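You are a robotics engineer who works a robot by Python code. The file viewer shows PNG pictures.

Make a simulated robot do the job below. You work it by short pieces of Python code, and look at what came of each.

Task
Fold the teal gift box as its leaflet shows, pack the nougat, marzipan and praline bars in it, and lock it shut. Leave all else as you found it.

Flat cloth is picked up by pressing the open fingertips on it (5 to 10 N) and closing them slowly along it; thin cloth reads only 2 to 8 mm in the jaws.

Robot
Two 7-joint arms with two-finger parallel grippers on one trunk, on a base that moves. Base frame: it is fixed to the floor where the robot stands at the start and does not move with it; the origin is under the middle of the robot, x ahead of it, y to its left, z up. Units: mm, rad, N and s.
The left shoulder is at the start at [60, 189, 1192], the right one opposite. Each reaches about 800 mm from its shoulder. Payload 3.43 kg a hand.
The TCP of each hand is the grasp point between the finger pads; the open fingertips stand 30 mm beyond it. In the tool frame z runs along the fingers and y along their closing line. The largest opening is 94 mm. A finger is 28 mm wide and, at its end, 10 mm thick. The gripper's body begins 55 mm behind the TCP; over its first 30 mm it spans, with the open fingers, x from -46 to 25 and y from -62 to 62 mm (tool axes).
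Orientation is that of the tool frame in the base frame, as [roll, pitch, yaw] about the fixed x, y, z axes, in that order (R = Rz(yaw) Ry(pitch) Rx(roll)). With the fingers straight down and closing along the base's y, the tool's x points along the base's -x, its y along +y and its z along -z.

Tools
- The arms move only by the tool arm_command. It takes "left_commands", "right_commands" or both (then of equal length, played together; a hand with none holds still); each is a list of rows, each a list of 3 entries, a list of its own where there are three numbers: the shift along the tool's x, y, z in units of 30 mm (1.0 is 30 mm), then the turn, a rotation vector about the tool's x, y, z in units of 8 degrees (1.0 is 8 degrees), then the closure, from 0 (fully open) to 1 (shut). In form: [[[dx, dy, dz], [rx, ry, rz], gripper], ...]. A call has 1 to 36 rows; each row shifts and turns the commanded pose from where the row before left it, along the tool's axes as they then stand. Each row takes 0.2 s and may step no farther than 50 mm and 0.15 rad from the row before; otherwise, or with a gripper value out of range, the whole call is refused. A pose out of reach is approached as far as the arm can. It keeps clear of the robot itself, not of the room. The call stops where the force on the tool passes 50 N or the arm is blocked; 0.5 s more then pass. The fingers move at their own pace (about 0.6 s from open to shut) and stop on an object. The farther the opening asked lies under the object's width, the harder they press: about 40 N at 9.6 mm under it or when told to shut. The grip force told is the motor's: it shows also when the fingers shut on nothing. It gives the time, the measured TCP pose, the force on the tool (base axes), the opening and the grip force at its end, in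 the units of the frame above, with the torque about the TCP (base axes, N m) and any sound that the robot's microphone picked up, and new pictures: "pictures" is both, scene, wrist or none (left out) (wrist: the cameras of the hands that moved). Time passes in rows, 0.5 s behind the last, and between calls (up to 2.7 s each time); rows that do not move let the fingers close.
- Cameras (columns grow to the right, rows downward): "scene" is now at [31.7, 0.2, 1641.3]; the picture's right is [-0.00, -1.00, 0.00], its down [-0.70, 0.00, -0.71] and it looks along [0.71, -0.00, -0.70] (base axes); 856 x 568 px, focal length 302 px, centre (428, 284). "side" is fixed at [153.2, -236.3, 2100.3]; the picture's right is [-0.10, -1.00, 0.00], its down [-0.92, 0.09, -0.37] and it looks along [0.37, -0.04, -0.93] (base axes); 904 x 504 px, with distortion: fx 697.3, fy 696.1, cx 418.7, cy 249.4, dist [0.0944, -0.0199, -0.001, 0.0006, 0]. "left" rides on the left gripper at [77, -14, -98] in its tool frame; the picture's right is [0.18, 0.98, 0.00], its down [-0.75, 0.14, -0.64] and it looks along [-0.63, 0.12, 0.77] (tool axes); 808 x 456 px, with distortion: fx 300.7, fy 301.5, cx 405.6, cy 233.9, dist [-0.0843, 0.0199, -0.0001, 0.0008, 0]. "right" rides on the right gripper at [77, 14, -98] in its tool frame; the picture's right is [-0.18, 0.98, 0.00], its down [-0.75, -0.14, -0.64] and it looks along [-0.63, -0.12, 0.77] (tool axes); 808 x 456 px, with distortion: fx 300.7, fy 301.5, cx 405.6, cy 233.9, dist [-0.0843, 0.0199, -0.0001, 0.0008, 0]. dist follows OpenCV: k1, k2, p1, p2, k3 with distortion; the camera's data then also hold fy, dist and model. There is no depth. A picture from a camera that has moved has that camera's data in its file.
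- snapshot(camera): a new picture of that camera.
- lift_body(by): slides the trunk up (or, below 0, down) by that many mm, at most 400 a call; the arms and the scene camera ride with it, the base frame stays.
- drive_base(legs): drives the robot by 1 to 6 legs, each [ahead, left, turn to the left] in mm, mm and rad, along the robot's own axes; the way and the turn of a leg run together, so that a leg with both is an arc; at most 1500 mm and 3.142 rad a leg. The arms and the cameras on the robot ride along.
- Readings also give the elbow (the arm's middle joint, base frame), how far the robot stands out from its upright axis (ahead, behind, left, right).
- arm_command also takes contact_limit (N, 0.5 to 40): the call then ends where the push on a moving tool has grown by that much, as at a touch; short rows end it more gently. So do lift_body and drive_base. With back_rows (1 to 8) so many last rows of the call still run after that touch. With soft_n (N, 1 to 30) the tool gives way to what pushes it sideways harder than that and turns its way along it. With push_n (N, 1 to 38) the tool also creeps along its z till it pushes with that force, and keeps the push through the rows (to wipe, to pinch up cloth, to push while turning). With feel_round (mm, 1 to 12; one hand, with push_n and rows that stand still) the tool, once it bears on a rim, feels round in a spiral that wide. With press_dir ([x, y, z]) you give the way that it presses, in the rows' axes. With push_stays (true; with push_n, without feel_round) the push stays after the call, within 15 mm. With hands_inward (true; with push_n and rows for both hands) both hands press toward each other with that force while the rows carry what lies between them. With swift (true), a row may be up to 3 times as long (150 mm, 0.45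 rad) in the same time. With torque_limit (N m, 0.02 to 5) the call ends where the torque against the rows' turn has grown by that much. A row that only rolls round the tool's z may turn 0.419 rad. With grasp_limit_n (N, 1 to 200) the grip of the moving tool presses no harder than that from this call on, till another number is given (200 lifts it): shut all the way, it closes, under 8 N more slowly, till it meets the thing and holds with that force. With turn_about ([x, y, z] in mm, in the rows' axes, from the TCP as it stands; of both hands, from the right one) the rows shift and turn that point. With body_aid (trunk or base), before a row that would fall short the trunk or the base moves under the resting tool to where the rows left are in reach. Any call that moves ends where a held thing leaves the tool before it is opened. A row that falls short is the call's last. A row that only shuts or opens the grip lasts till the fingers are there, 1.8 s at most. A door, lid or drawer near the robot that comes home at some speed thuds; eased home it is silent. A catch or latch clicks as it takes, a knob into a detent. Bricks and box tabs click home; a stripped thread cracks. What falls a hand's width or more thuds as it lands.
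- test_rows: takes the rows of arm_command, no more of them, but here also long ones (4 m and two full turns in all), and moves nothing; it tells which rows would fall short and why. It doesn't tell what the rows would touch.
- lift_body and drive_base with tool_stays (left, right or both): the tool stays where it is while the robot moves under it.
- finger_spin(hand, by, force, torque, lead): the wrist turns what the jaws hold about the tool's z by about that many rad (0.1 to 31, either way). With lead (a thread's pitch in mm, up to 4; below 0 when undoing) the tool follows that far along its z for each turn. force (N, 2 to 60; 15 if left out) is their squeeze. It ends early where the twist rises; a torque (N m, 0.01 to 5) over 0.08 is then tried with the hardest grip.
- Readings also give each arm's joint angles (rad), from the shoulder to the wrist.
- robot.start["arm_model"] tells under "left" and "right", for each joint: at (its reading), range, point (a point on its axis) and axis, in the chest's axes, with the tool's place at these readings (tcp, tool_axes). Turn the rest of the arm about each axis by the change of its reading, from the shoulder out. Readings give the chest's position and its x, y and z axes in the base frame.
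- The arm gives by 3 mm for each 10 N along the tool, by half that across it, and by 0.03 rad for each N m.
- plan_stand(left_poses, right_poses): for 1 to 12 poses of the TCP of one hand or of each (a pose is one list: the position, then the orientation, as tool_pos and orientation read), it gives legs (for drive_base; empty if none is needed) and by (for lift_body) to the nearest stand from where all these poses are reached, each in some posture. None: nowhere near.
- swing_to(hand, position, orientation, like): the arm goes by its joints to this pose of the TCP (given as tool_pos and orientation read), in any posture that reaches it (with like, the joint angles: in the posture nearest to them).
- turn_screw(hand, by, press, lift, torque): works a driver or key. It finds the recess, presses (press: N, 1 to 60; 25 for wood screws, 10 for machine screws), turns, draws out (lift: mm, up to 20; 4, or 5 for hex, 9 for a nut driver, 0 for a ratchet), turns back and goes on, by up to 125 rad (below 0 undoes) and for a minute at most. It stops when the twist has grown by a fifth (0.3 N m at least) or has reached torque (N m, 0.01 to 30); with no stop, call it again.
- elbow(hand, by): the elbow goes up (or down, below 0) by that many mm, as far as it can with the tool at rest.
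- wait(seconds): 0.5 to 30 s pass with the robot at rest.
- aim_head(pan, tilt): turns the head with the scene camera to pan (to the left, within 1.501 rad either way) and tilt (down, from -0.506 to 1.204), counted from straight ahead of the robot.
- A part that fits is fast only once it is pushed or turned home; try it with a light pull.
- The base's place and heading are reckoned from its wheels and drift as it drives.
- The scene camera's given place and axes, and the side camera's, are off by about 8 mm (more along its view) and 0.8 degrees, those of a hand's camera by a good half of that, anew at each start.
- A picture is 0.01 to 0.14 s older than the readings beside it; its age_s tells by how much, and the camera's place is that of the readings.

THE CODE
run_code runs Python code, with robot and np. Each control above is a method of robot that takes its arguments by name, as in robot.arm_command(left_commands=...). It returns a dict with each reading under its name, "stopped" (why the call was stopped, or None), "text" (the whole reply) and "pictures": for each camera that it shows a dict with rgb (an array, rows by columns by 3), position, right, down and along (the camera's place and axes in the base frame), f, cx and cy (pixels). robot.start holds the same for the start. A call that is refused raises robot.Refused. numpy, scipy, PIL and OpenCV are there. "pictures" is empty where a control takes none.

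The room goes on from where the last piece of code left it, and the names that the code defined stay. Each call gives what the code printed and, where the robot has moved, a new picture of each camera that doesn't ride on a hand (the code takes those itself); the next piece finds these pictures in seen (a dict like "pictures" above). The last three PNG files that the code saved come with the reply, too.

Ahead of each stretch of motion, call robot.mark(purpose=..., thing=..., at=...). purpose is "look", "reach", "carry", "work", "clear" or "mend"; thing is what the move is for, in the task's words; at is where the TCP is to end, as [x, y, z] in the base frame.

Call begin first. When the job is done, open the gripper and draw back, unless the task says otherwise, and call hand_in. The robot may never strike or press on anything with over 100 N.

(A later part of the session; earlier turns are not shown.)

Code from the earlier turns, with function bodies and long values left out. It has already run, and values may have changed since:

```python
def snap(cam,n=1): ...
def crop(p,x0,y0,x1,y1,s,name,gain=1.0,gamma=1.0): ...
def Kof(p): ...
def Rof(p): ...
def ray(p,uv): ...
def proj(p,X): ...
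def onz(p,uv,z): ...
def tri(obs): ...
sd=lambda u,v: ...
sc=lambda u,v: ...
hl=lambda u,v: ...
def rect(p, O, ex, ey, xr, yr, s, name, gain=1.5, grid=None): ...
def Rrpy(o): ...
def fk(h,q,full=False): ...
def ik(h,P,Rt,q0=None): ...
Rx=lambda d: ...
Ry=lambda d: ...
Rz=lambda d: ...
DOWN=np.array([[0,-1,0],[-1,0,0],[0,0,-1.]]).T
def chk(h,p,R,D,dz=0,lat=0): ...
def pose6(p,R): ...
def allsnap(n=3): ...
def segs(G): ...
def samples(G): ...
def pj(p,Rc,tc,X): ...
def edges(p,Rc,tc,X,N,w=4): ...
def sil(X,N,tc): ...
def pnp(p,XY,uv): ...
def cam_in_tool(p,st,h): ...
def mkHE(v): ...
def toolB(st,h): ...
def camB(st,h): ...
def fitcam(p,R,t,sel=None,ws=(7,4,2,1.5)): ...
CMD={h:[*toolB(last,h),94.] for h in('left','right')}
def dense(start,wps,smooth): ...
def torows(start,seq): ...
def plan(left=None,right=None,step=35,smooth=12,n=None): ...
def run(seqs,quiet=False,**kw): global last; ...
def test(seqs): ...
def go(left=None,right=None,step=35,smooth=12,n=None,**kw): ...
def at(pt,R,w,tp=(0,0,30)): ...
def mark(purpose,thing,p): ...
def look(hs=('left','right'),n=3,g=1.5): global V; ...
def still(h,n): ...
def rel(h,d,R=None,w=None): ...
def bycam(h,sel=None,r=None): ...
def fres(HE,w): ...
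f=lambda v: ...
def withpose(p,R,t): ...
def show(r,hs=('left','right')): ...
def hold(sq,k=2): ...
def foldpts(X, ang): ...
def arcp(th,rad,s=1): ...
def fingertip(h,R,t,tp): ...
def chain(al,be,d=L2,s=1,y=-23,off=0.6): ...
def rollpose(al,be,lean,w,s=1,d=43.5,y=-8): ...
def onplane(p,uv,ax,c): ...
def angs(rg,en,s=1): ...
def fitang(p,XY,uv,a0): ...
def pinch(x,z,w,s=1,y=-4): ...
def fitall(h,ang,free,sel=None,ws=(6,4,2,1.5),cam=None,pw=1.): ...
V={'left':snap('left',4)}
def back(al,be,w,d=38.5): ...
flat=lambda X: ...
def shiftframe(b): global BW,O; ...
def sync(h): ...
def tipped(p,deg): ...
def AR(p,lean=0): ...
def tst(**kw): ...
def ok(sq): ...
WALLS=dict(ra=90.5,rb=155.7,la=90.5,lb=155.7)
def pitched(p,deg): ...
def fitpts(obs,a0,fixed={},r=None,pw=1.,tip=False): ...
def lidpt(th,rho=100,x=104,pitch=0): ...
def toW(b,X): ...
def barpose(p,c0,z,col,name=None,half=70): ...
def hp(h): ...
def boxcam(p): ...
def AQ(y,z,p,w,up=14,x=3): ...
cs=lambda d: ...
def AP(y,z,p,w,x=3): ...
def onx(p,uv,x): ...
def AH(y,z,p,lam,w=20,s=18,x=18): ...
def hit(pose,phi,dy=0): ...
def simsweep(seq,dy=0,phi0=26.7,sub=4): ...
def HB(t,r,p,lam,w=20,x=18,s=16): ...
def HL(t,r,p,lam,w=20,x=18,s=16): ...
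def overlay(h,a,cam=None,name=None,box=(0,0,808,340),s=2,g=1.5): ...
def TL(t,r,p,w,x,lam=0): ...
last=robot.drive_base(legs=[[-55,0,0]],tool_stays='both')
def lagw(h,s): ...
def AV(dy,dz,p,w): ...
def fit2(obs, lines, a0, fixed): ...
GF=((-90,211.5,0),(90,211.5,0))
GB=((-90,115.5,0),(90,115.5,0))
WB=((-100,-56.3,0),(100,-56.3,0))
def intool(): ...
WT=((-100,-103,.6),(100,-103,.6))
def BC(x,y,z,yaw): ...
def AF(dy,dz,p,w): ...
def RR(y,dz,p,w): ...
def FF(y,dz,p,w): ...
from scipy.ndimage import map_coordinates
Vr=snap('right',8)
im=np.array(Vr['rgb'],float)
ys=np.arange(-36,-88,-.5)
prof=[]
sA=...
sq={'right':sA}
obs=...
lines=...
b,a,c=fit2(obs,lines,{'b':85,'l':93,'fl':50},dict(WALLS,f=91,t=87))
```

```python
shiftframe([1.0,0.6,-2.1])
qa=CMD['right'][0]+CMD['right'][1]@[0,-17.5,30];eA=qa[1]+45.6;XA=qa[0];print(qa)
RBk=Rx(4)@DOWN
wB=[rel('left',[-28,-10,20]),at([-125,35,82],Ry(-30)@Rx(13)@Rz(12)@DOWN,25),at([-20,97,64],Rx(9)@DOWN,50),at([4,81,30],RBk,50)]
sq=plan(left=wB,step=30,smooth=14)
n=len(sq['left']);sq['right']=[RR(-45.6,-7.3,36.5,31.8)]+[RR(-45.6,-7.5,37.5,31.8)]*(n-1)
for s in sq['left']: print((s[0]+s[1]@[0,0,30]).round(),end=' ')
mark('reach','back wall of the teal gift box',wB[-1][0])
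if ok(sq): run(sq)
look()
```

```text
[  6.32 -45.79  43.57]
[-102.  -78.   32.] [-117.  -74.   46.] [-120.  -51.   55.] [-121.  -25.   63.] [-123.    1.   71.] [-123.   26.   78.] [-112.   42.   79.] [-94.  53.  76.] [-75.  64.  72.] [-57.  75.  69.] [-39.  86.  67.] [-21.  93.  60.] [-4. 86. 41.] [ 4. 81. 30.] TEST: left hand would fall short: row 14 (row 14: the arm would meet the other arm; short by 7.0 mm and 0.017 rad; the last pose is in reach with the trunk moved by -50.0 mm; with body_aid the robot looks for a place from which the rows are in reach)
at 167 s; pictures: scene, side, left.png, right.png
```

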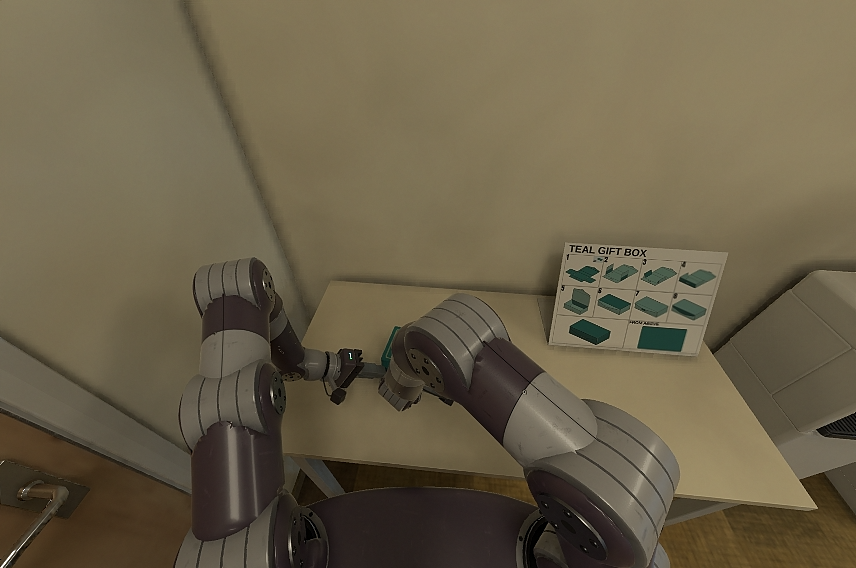

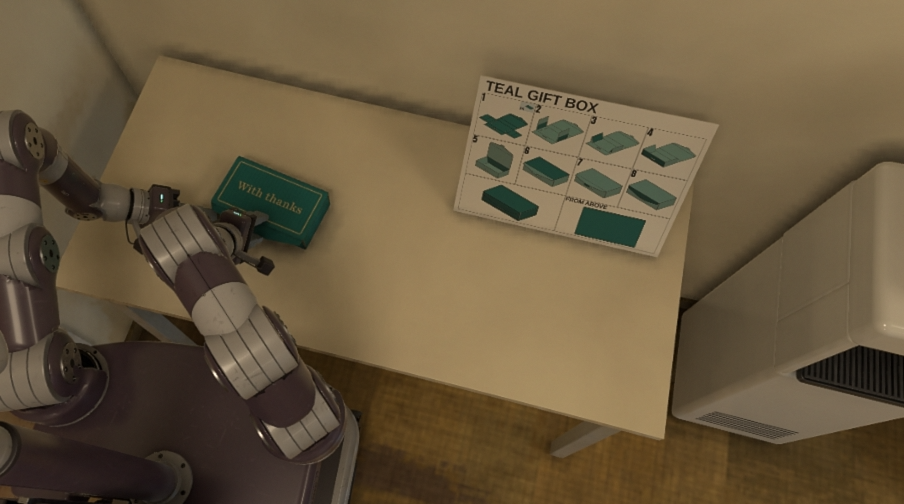

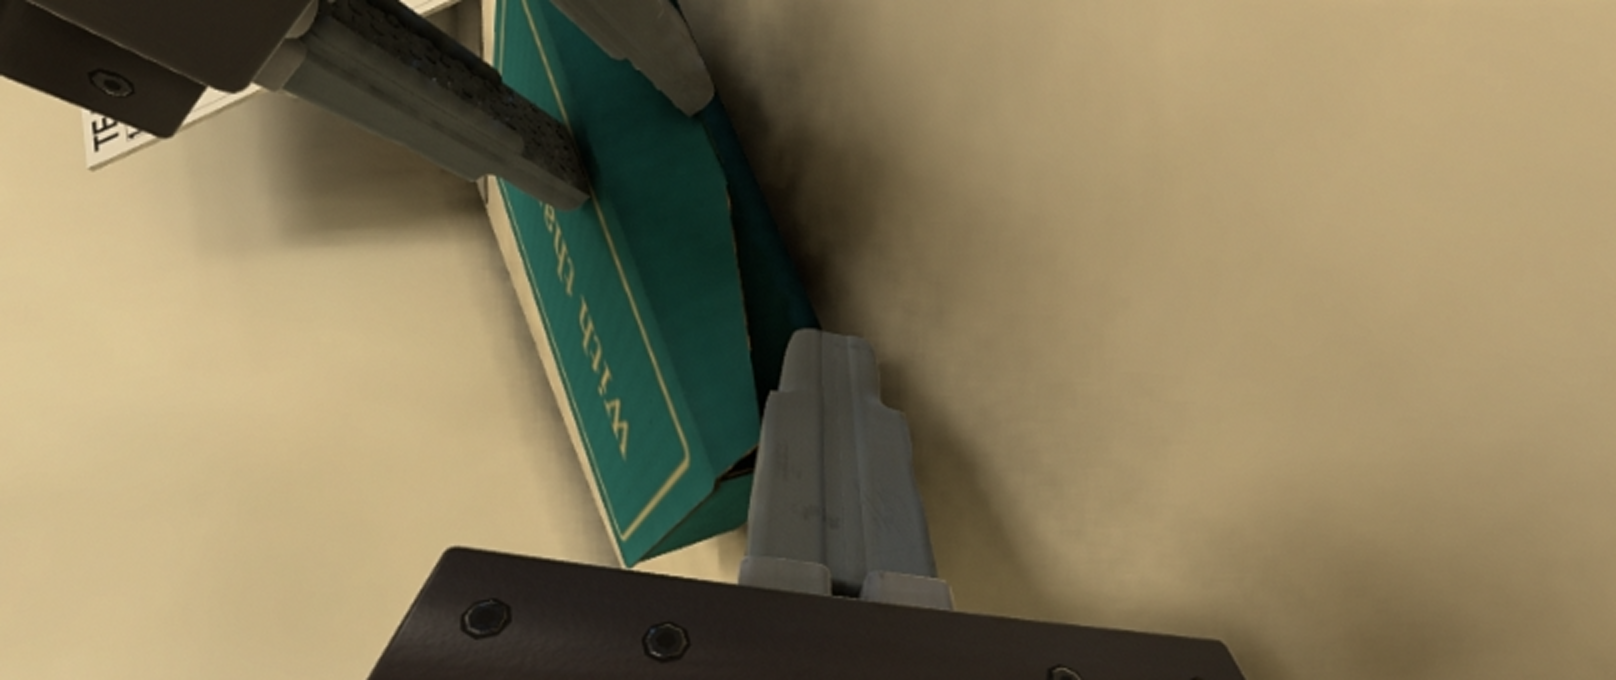

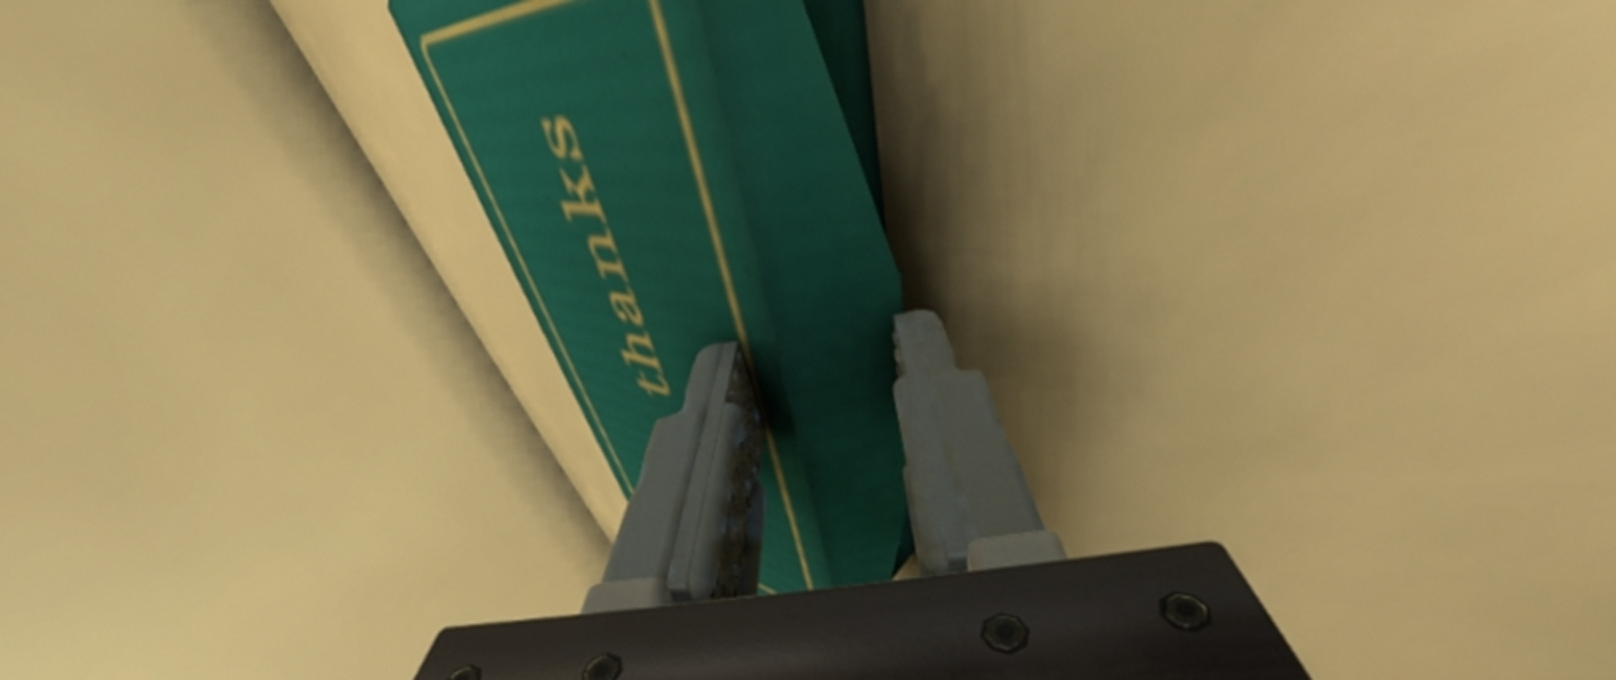

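```python
for pp,ln,xb in ((5,-15,8),(5,-22,10),(8,-22,10),(8,-28,12)):
    RBk=Rx(pp)@Ry(ln)@DOWN
    wB=[rel('left',[-28,-10,20]),at([-125,35,82],Rx(13)@Ry(-36)@Rz(12)@DOWN,25),at([-15,97,62],Rx(5)@RBk,44),at([xb,81,25],RBk,44)]
    sq=plan(left=wB,step=30,smooth=14)
    n=len(sq['left']);sq['right']=[RR(-45.6,-7.3,36.5,31.8)]+[RR(-45.6,-7.5,37.5,31.8)]*(n-1)
    fin=at([xb,70,25],RBk,44)
    t={'left':sq['left']+[fin]*4,'right':sq['right']+[RR(-45,-7,43,31.8),RR(-42,8,46,31.8),RR(-33,8,48,31.8),RR(-30,-4,50,31.8)]}
    print(pp,ln,ok(t))
```

```text
TEST: left hand would fall short: row 6 (row 6: joint 6 at its end (1 is at the shoulder); short by 11.0 mm and 0.035 rad; another posture of the arm reaches the last pose; with body_aid the robot looks for a place from which the rows are in reach)
5 -15 False
TEST: left hand would fall short: row 6 (row 6: joint 6 at its end (1 is at the shoulder); short by 11.0 mm and 0.035 rad; another posture of the arm reaches the last pose; with body_aid the robot looks for a place from which the rows are in reach)
5 -22 False
TEST: left hand would fall short: row 6 (row 6: joint 6 at its end (1 is at the shoulder); short by 10.0 mm and 0.035 rad; another posture of the arm reaches the last pose; with body_aid the robot looks for a place from which the rows are in reach)
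8 -22 False
8 -28 True
at 167 s; pictures: scene, side
```

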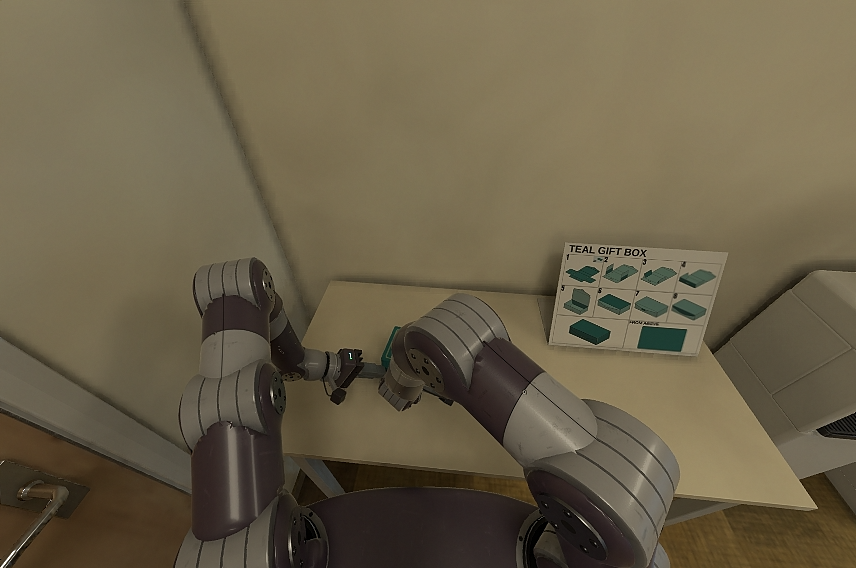

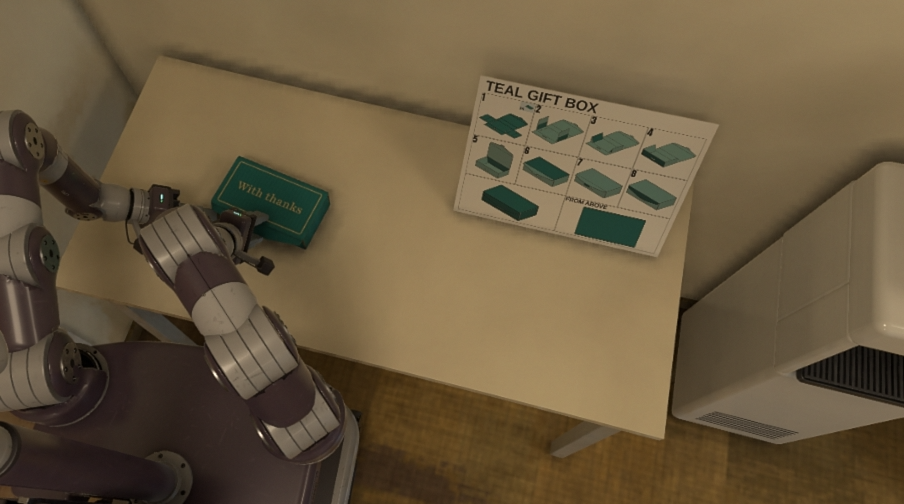

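```python
RBk=Rx(5)@Ry(-18)@DOWN
wB=[rel('left',[-28,-10,20]),at([-125,35,82],Rx(19)@Ry(-33)@Rz(10)@DOWN,25),at([-15,97,62],Rx(6)@RBk,44),at([11,83,25],RBk,44)]
sq=plan(left=wB,step=30,smooth=14)
n=len(sq['left']);sq['right']=[RR(-45.6,-7.3,36.5,31.8)]+[RR(-45.6,-7.5,37.5,31.8)]*(n-1)
mark('reach','back wall of the teal gift box',wB[-1][0])
if ok(sq): run(sq)
look()
```

```text
left pos [ 6.18 80.56 50.9 ] err [ 4.45  0.05 -2.52] rot [  5.02 -18.37  -1.01] F [ 0.99 -0.12  0.4 ] M [ 0.    0.   -0.01] w 44.0 0.0
right pos [  6.25 -76.16  62.9 ] err [-0.07  0.51  5.71] rot [ 30.31 -29.97  86.02] F [ 0.15 -1.07 11.5 ] M [ 0.26 -0.03  0.02] w 32.6 3.7
t 170.0 stopped None {'stops so far': '1, the hardest at 52 N'} []
at 170 s; pictures: scene, side, left.png, right.png
```

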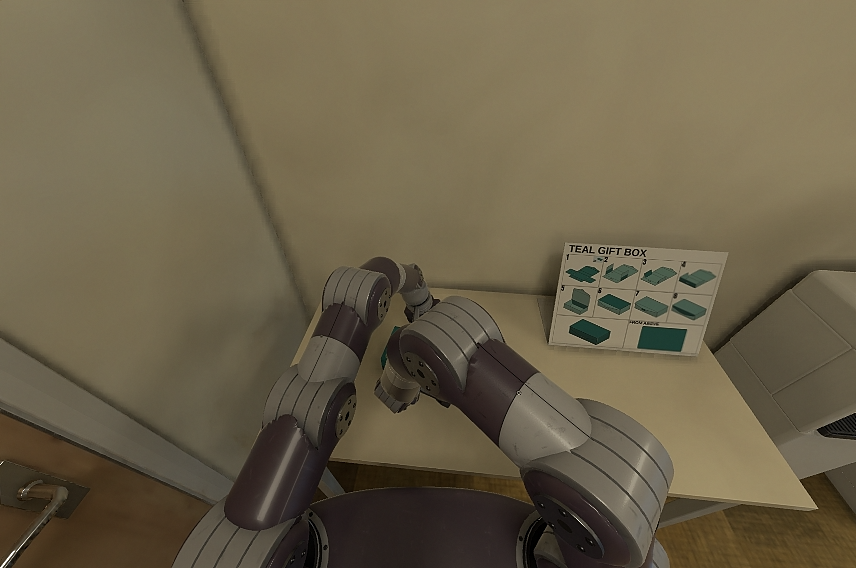

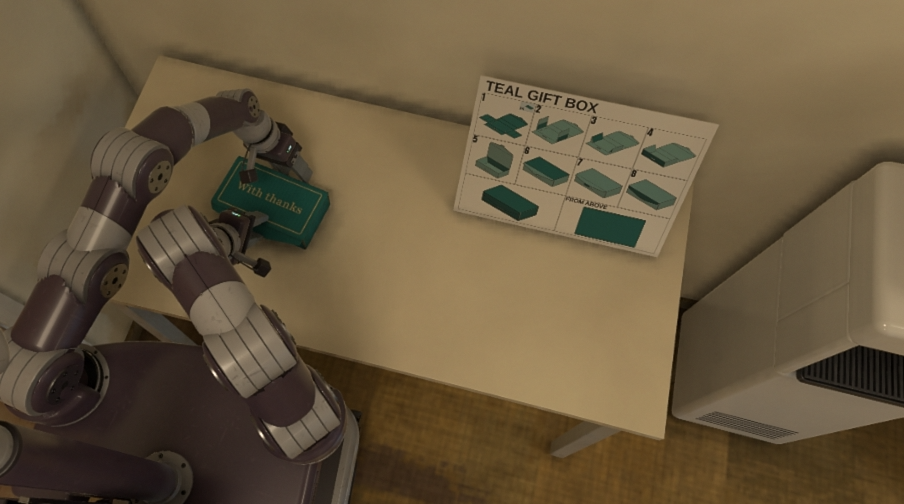

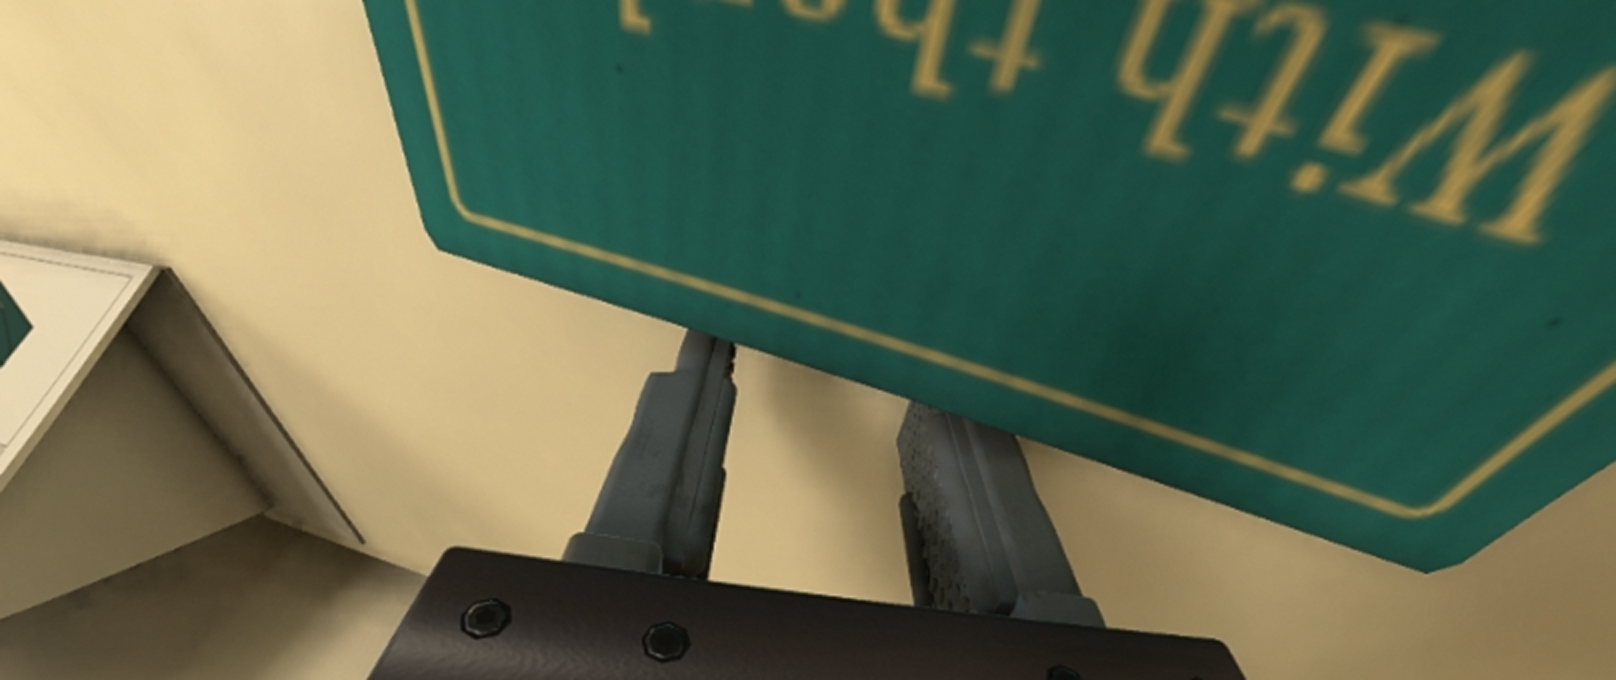

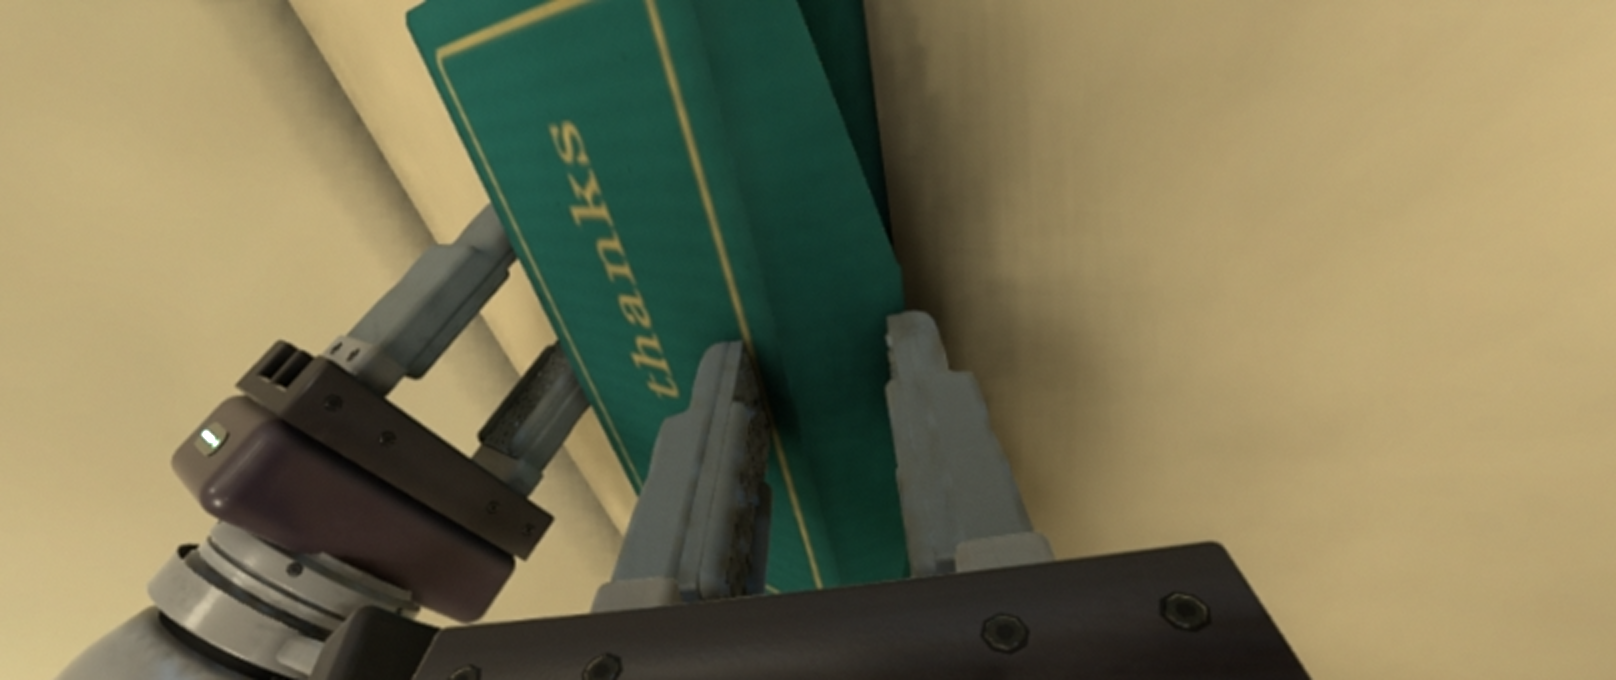

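```python
LE=((-100,105.51,0),(100,105.51,0));FE=((30,251.5,0),(97.5,233.5,0))
obs={'right':[((92,115.5,0),(438,54)),((30,251.5,0),(901,269))],
'left':[((92,115.5,0),(459,213)),((-92,115.5,0),(1424,519))]}
lines={'right':[GF+(u,) for u in [(651,3),(748,340),(819,586)]]+[GB+(u,) for u in [(640,489)]]+[WB+(u,) for u in [(863,5),(889,225)]]+[FE+((798,3),)],'left':[GB+((920,353),)]}
b,a,c=fit2(obs,lines,{'b':86.4,'fl':50},dict(WALLS,f=90,t=87));intool()
p=withpose(V['left'],*c['left']);print([onz(p,hl(*u),50.4) for u in [(440,250),(710,334),(960,417),(1425,573)]])
print([fingertip('left',*c['left'],tp) for tp in ((14,-27,10),(14,27,-8))])
```

```text
box [0.38 0.12 0.59] {'b': 87.3, 'fl': 51.6} res [-0.9  0.4  0.6 -0.1 -1.  -0.3  0.  -0.8  0.  -0.2  1.5  0.1  0.1 -0.3  0.1 -0.5]
rear pad [  5.31 -45.43  48.61] front pad [  5.13 -70.9   28.26] B corner [26.48 96.27 25.6 ]
L,F,T,tip,walltop [[58.3, 50.0], [-56.2, 49.6], [-75.4, 25.3], [-65.8, 16.9], [-56.0, 47.6]]
tip,T,F in tool [[-5.2, 19.4, 42.0], [-5.1, 21.7, 29.5], [-5.2, -8.5, 22.4]]
[array([100.58,  58.56,  50.4 ]), array([34.35, 58.43, 50.4 ]), array([-16.07,  58.78,  50.4 ]), array([-100.69,   58.33,   50.4 ])]
[array([35.77, 66.09, 47.41]), array([-21.14,  67.02,  47.36])]
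at 170 s; pictures: none, as the robot has not moved
```

```python
tb=rel('left',[0,-8.6,0],R=Rz(.9)@CMD['left'][1])
sq=plan(left=[tb],n=3)
mark('reach','back wall of the teal gift box',tb[0])
if ok(sq): run(sq)
look();VB0=dict(V);last0=last
p=hp('left');e=np.array([onz(p,hl(*u),50.4) for u in [(440,250)]])
sA=[RR(-45.6,-6.5,41,31.8),FF(-68.3,24-50.57,43.5,31.8),FF(-67.8,26.5-50.57,45,31.8),FF(-67.3,28.9-50.57,46,31.8)]
for s in [tuple(CMD['right'])]+sA: print(s[0]+s[1]@[0,15.9,30],s[0]+s[1]@[0,-15.9,30])
print(ok({'right':sA}))
```

```text
left pos [ 5.86 75.08 51.  ] err [ 4.13  3.17 -2.42] rot [  5.23 -18.35  -0.81] F [-0.3   3.75 -1.2 ] M [ 0.05 -0.03 -0.01] w 44.0 0.1
right pos [  6.26 -76.38  62.9 ] err [-0.06  0.28  5.71] rot [ 30.35 -29.95  86.13] F [-0.91 -3.05 12.3 ] M [ 0.3  -0.02  0.  ] w 32.6 3.6
t 170.8 stopped None {'stops so far': '1, the hardest at 52 N'} []
[  6.32 -71.01  23.71] [  6.32 -45.79  43.07]
[  6.32 -69.79  23.21] [  6.32 -45.79  44.07]
[  6.32 -68.49  24.  ] [  6.32 -45.42  45.89]
[  6.32 -67.99  26.5 ] [  6.32 -45.5   48.99]
[  6.32 -67.49  28.9 ] [  6.32 -45.4   51.78]
True
at 171 s; pictures: scene, side, left.png, right.png
```

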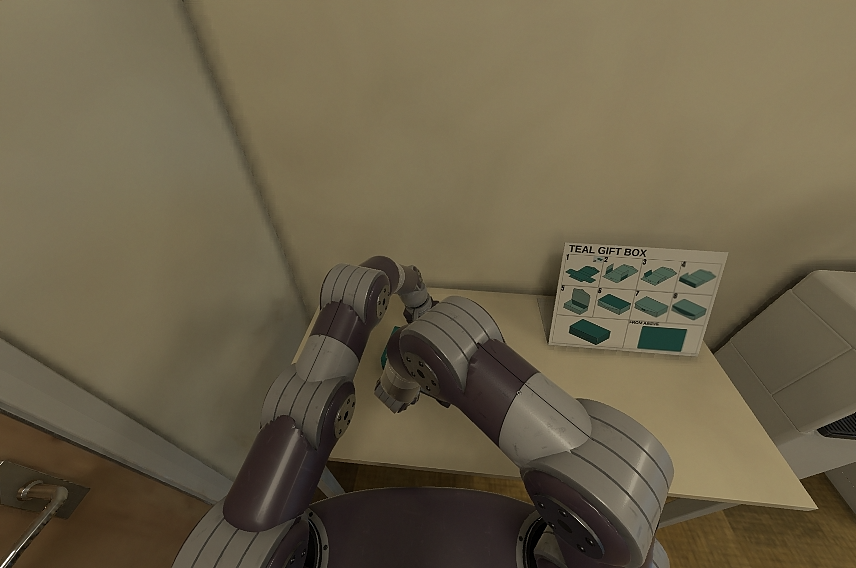

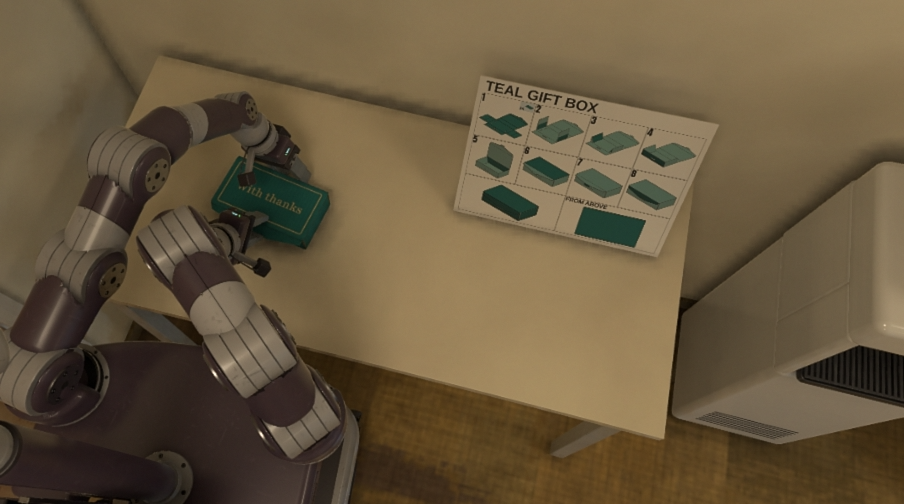

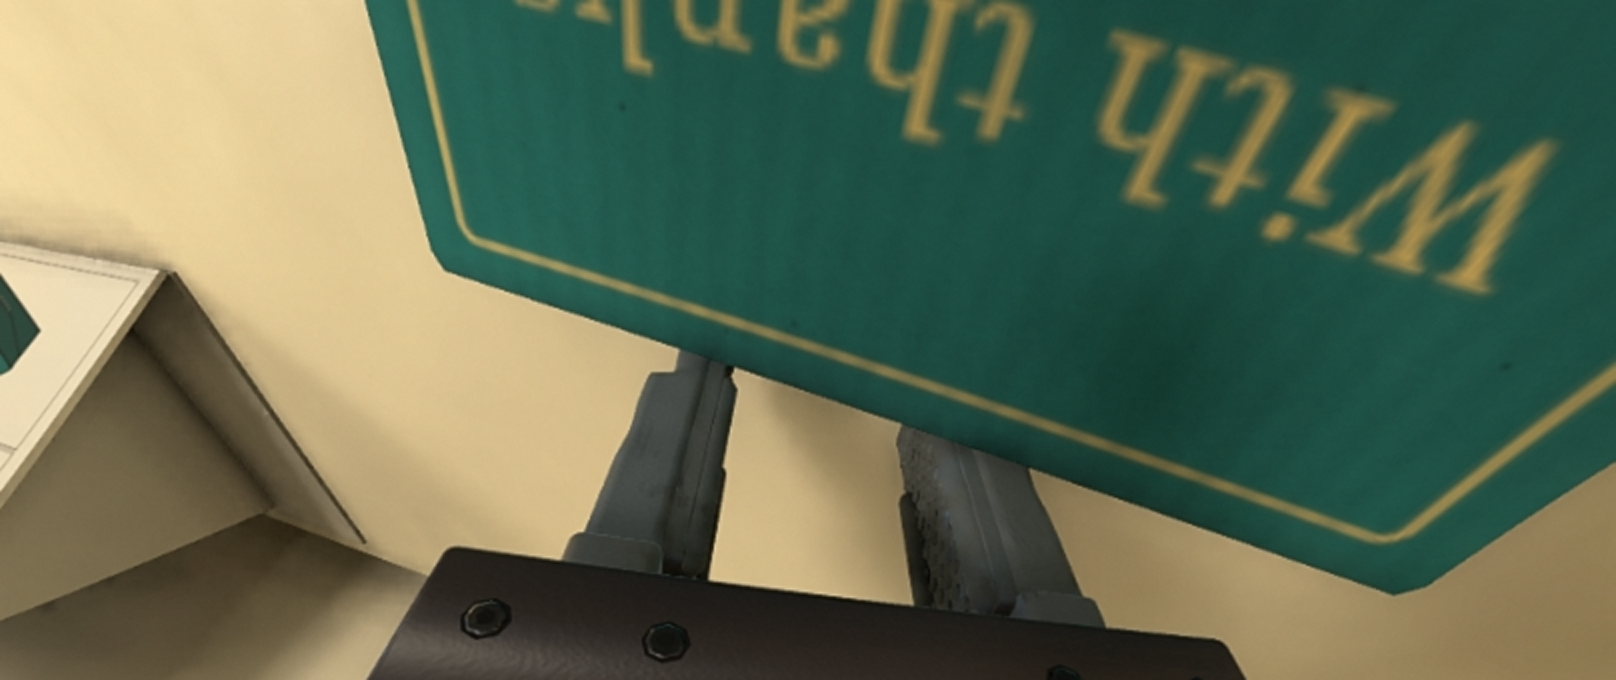

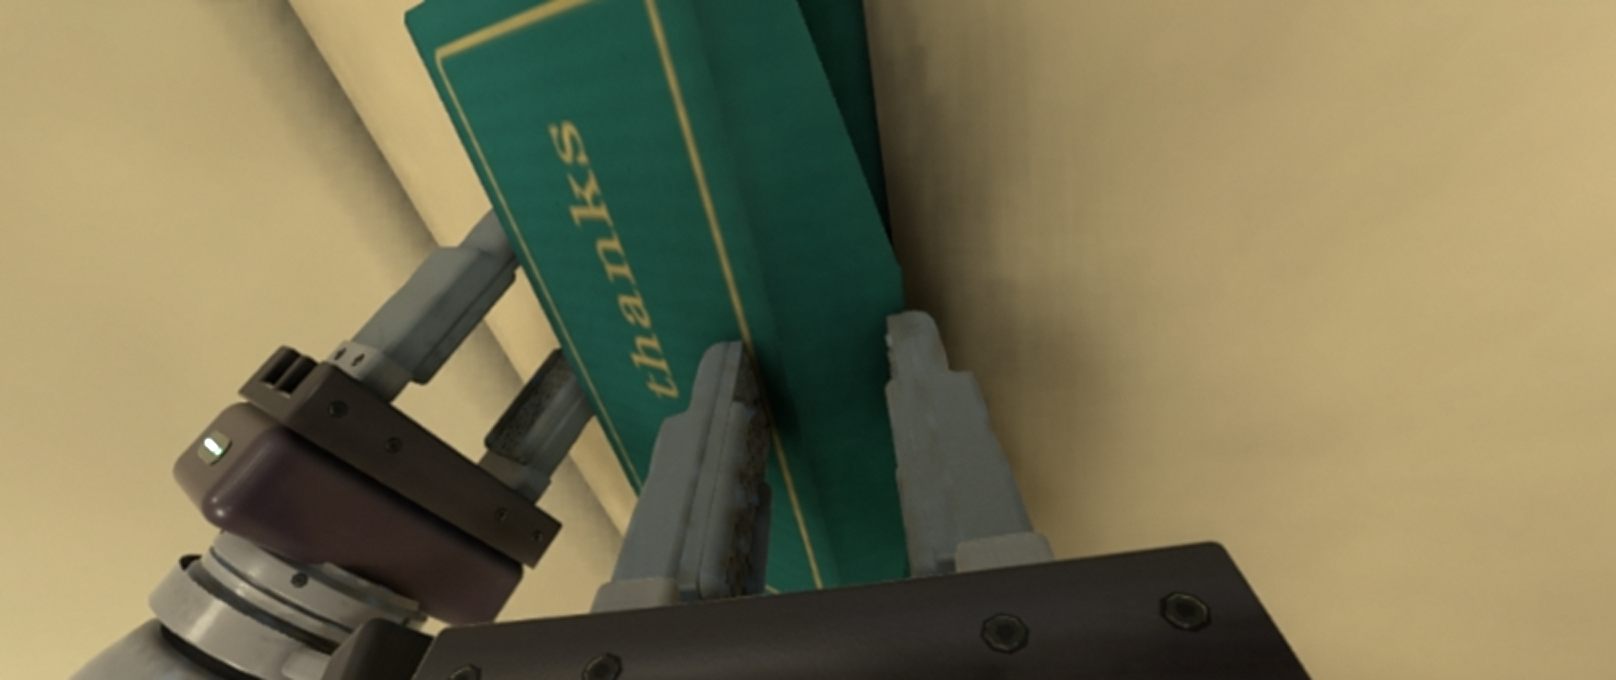

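```python
look()
print(GF,GB,WB,WT,FE,WALLS,eA,XA)
```

```text
((-90, 211.5, 0), (90, 211.5, 0)) ((-90, 115.5, 0), (90, 115.5, 0)) ((-100, -56.3, 0), (100, -56.3, 0)) ((-100, -103, 0.6), (100, -103, 0.6)) ((30, 251.5, 0), (97.5, 233.5, 0)) {'ra': 90.5, 'rb': 155.7, 'la': 90.5, 'lb': 155.7} -0.1856239648341642 6.324827520974073
at 171 s; pictures: left.png, right.png
```

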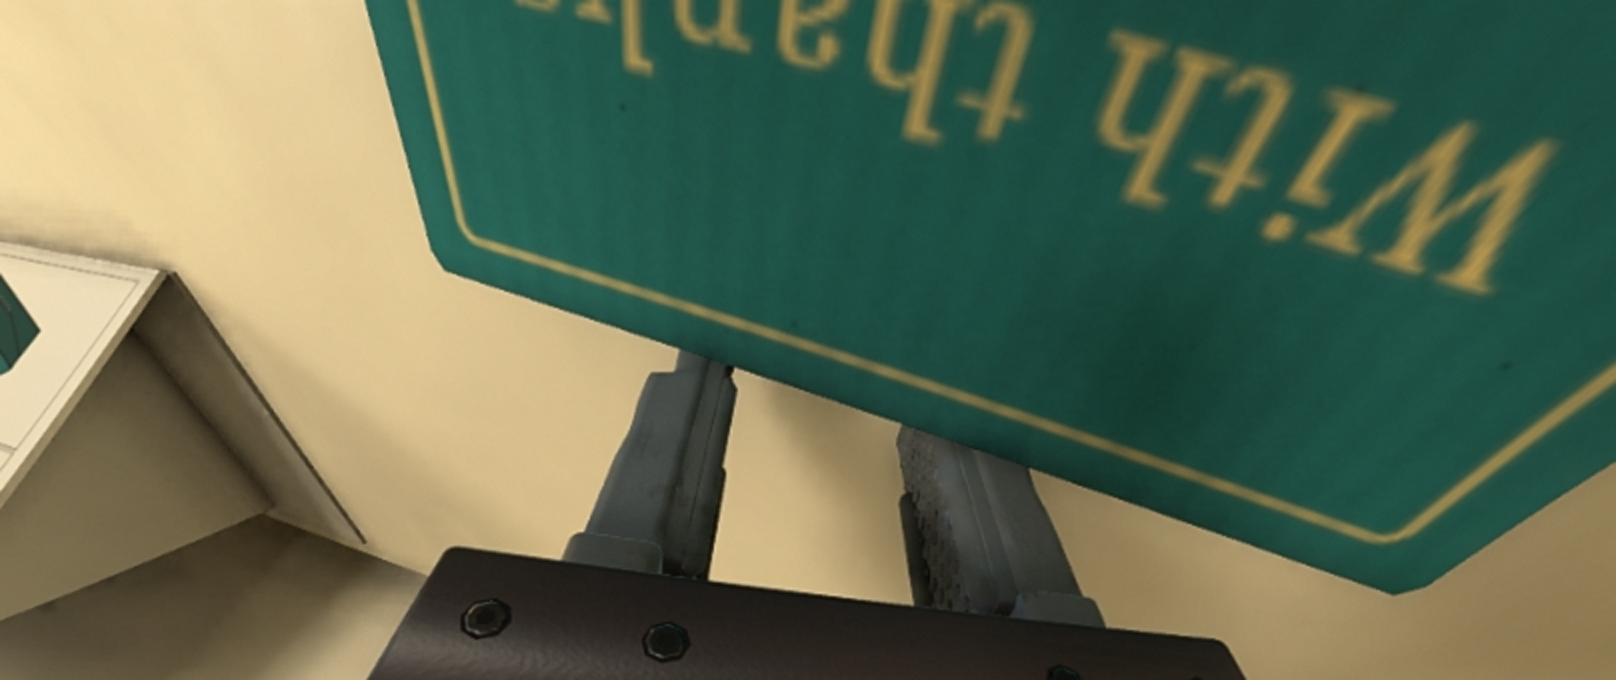

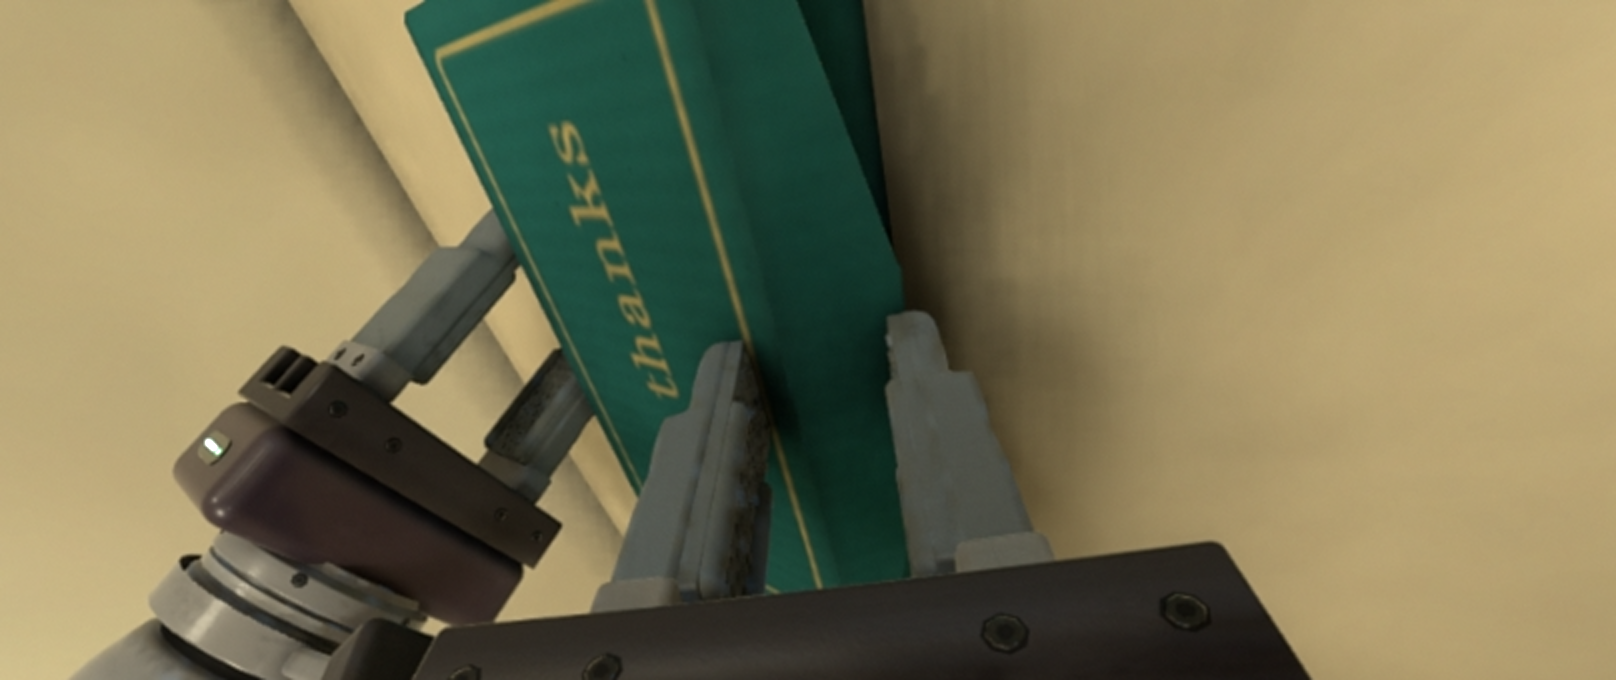

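```python
mark('work','teal gift box flap and tab',sA[-1][0])
r=run({'right':sA})
look()
```

```text
left pos [ 6.42 73.1  51.  ] err [ 4.69  1.18 -2.42] rot [  5.05 -18.33  -0.14] F [-0.38  1.28  0.1 ] M [-0.    0.04 -0.03] w 43.9 0.4
right pos [  8.67 -78.57  62.1 ] err [ 2.34 -0.55  0.92] rot [ 36.57 -35.75  84.66] F [ 0.61 -0.46 -0.1 ] M [-0.05  0.02  0.02] w 31.6 0.7
t 172.0 stopped None {'stops so far': '1, the hardest at 52 N'} []
at 172 s; pictures: scene, side, left.png, right.png
```

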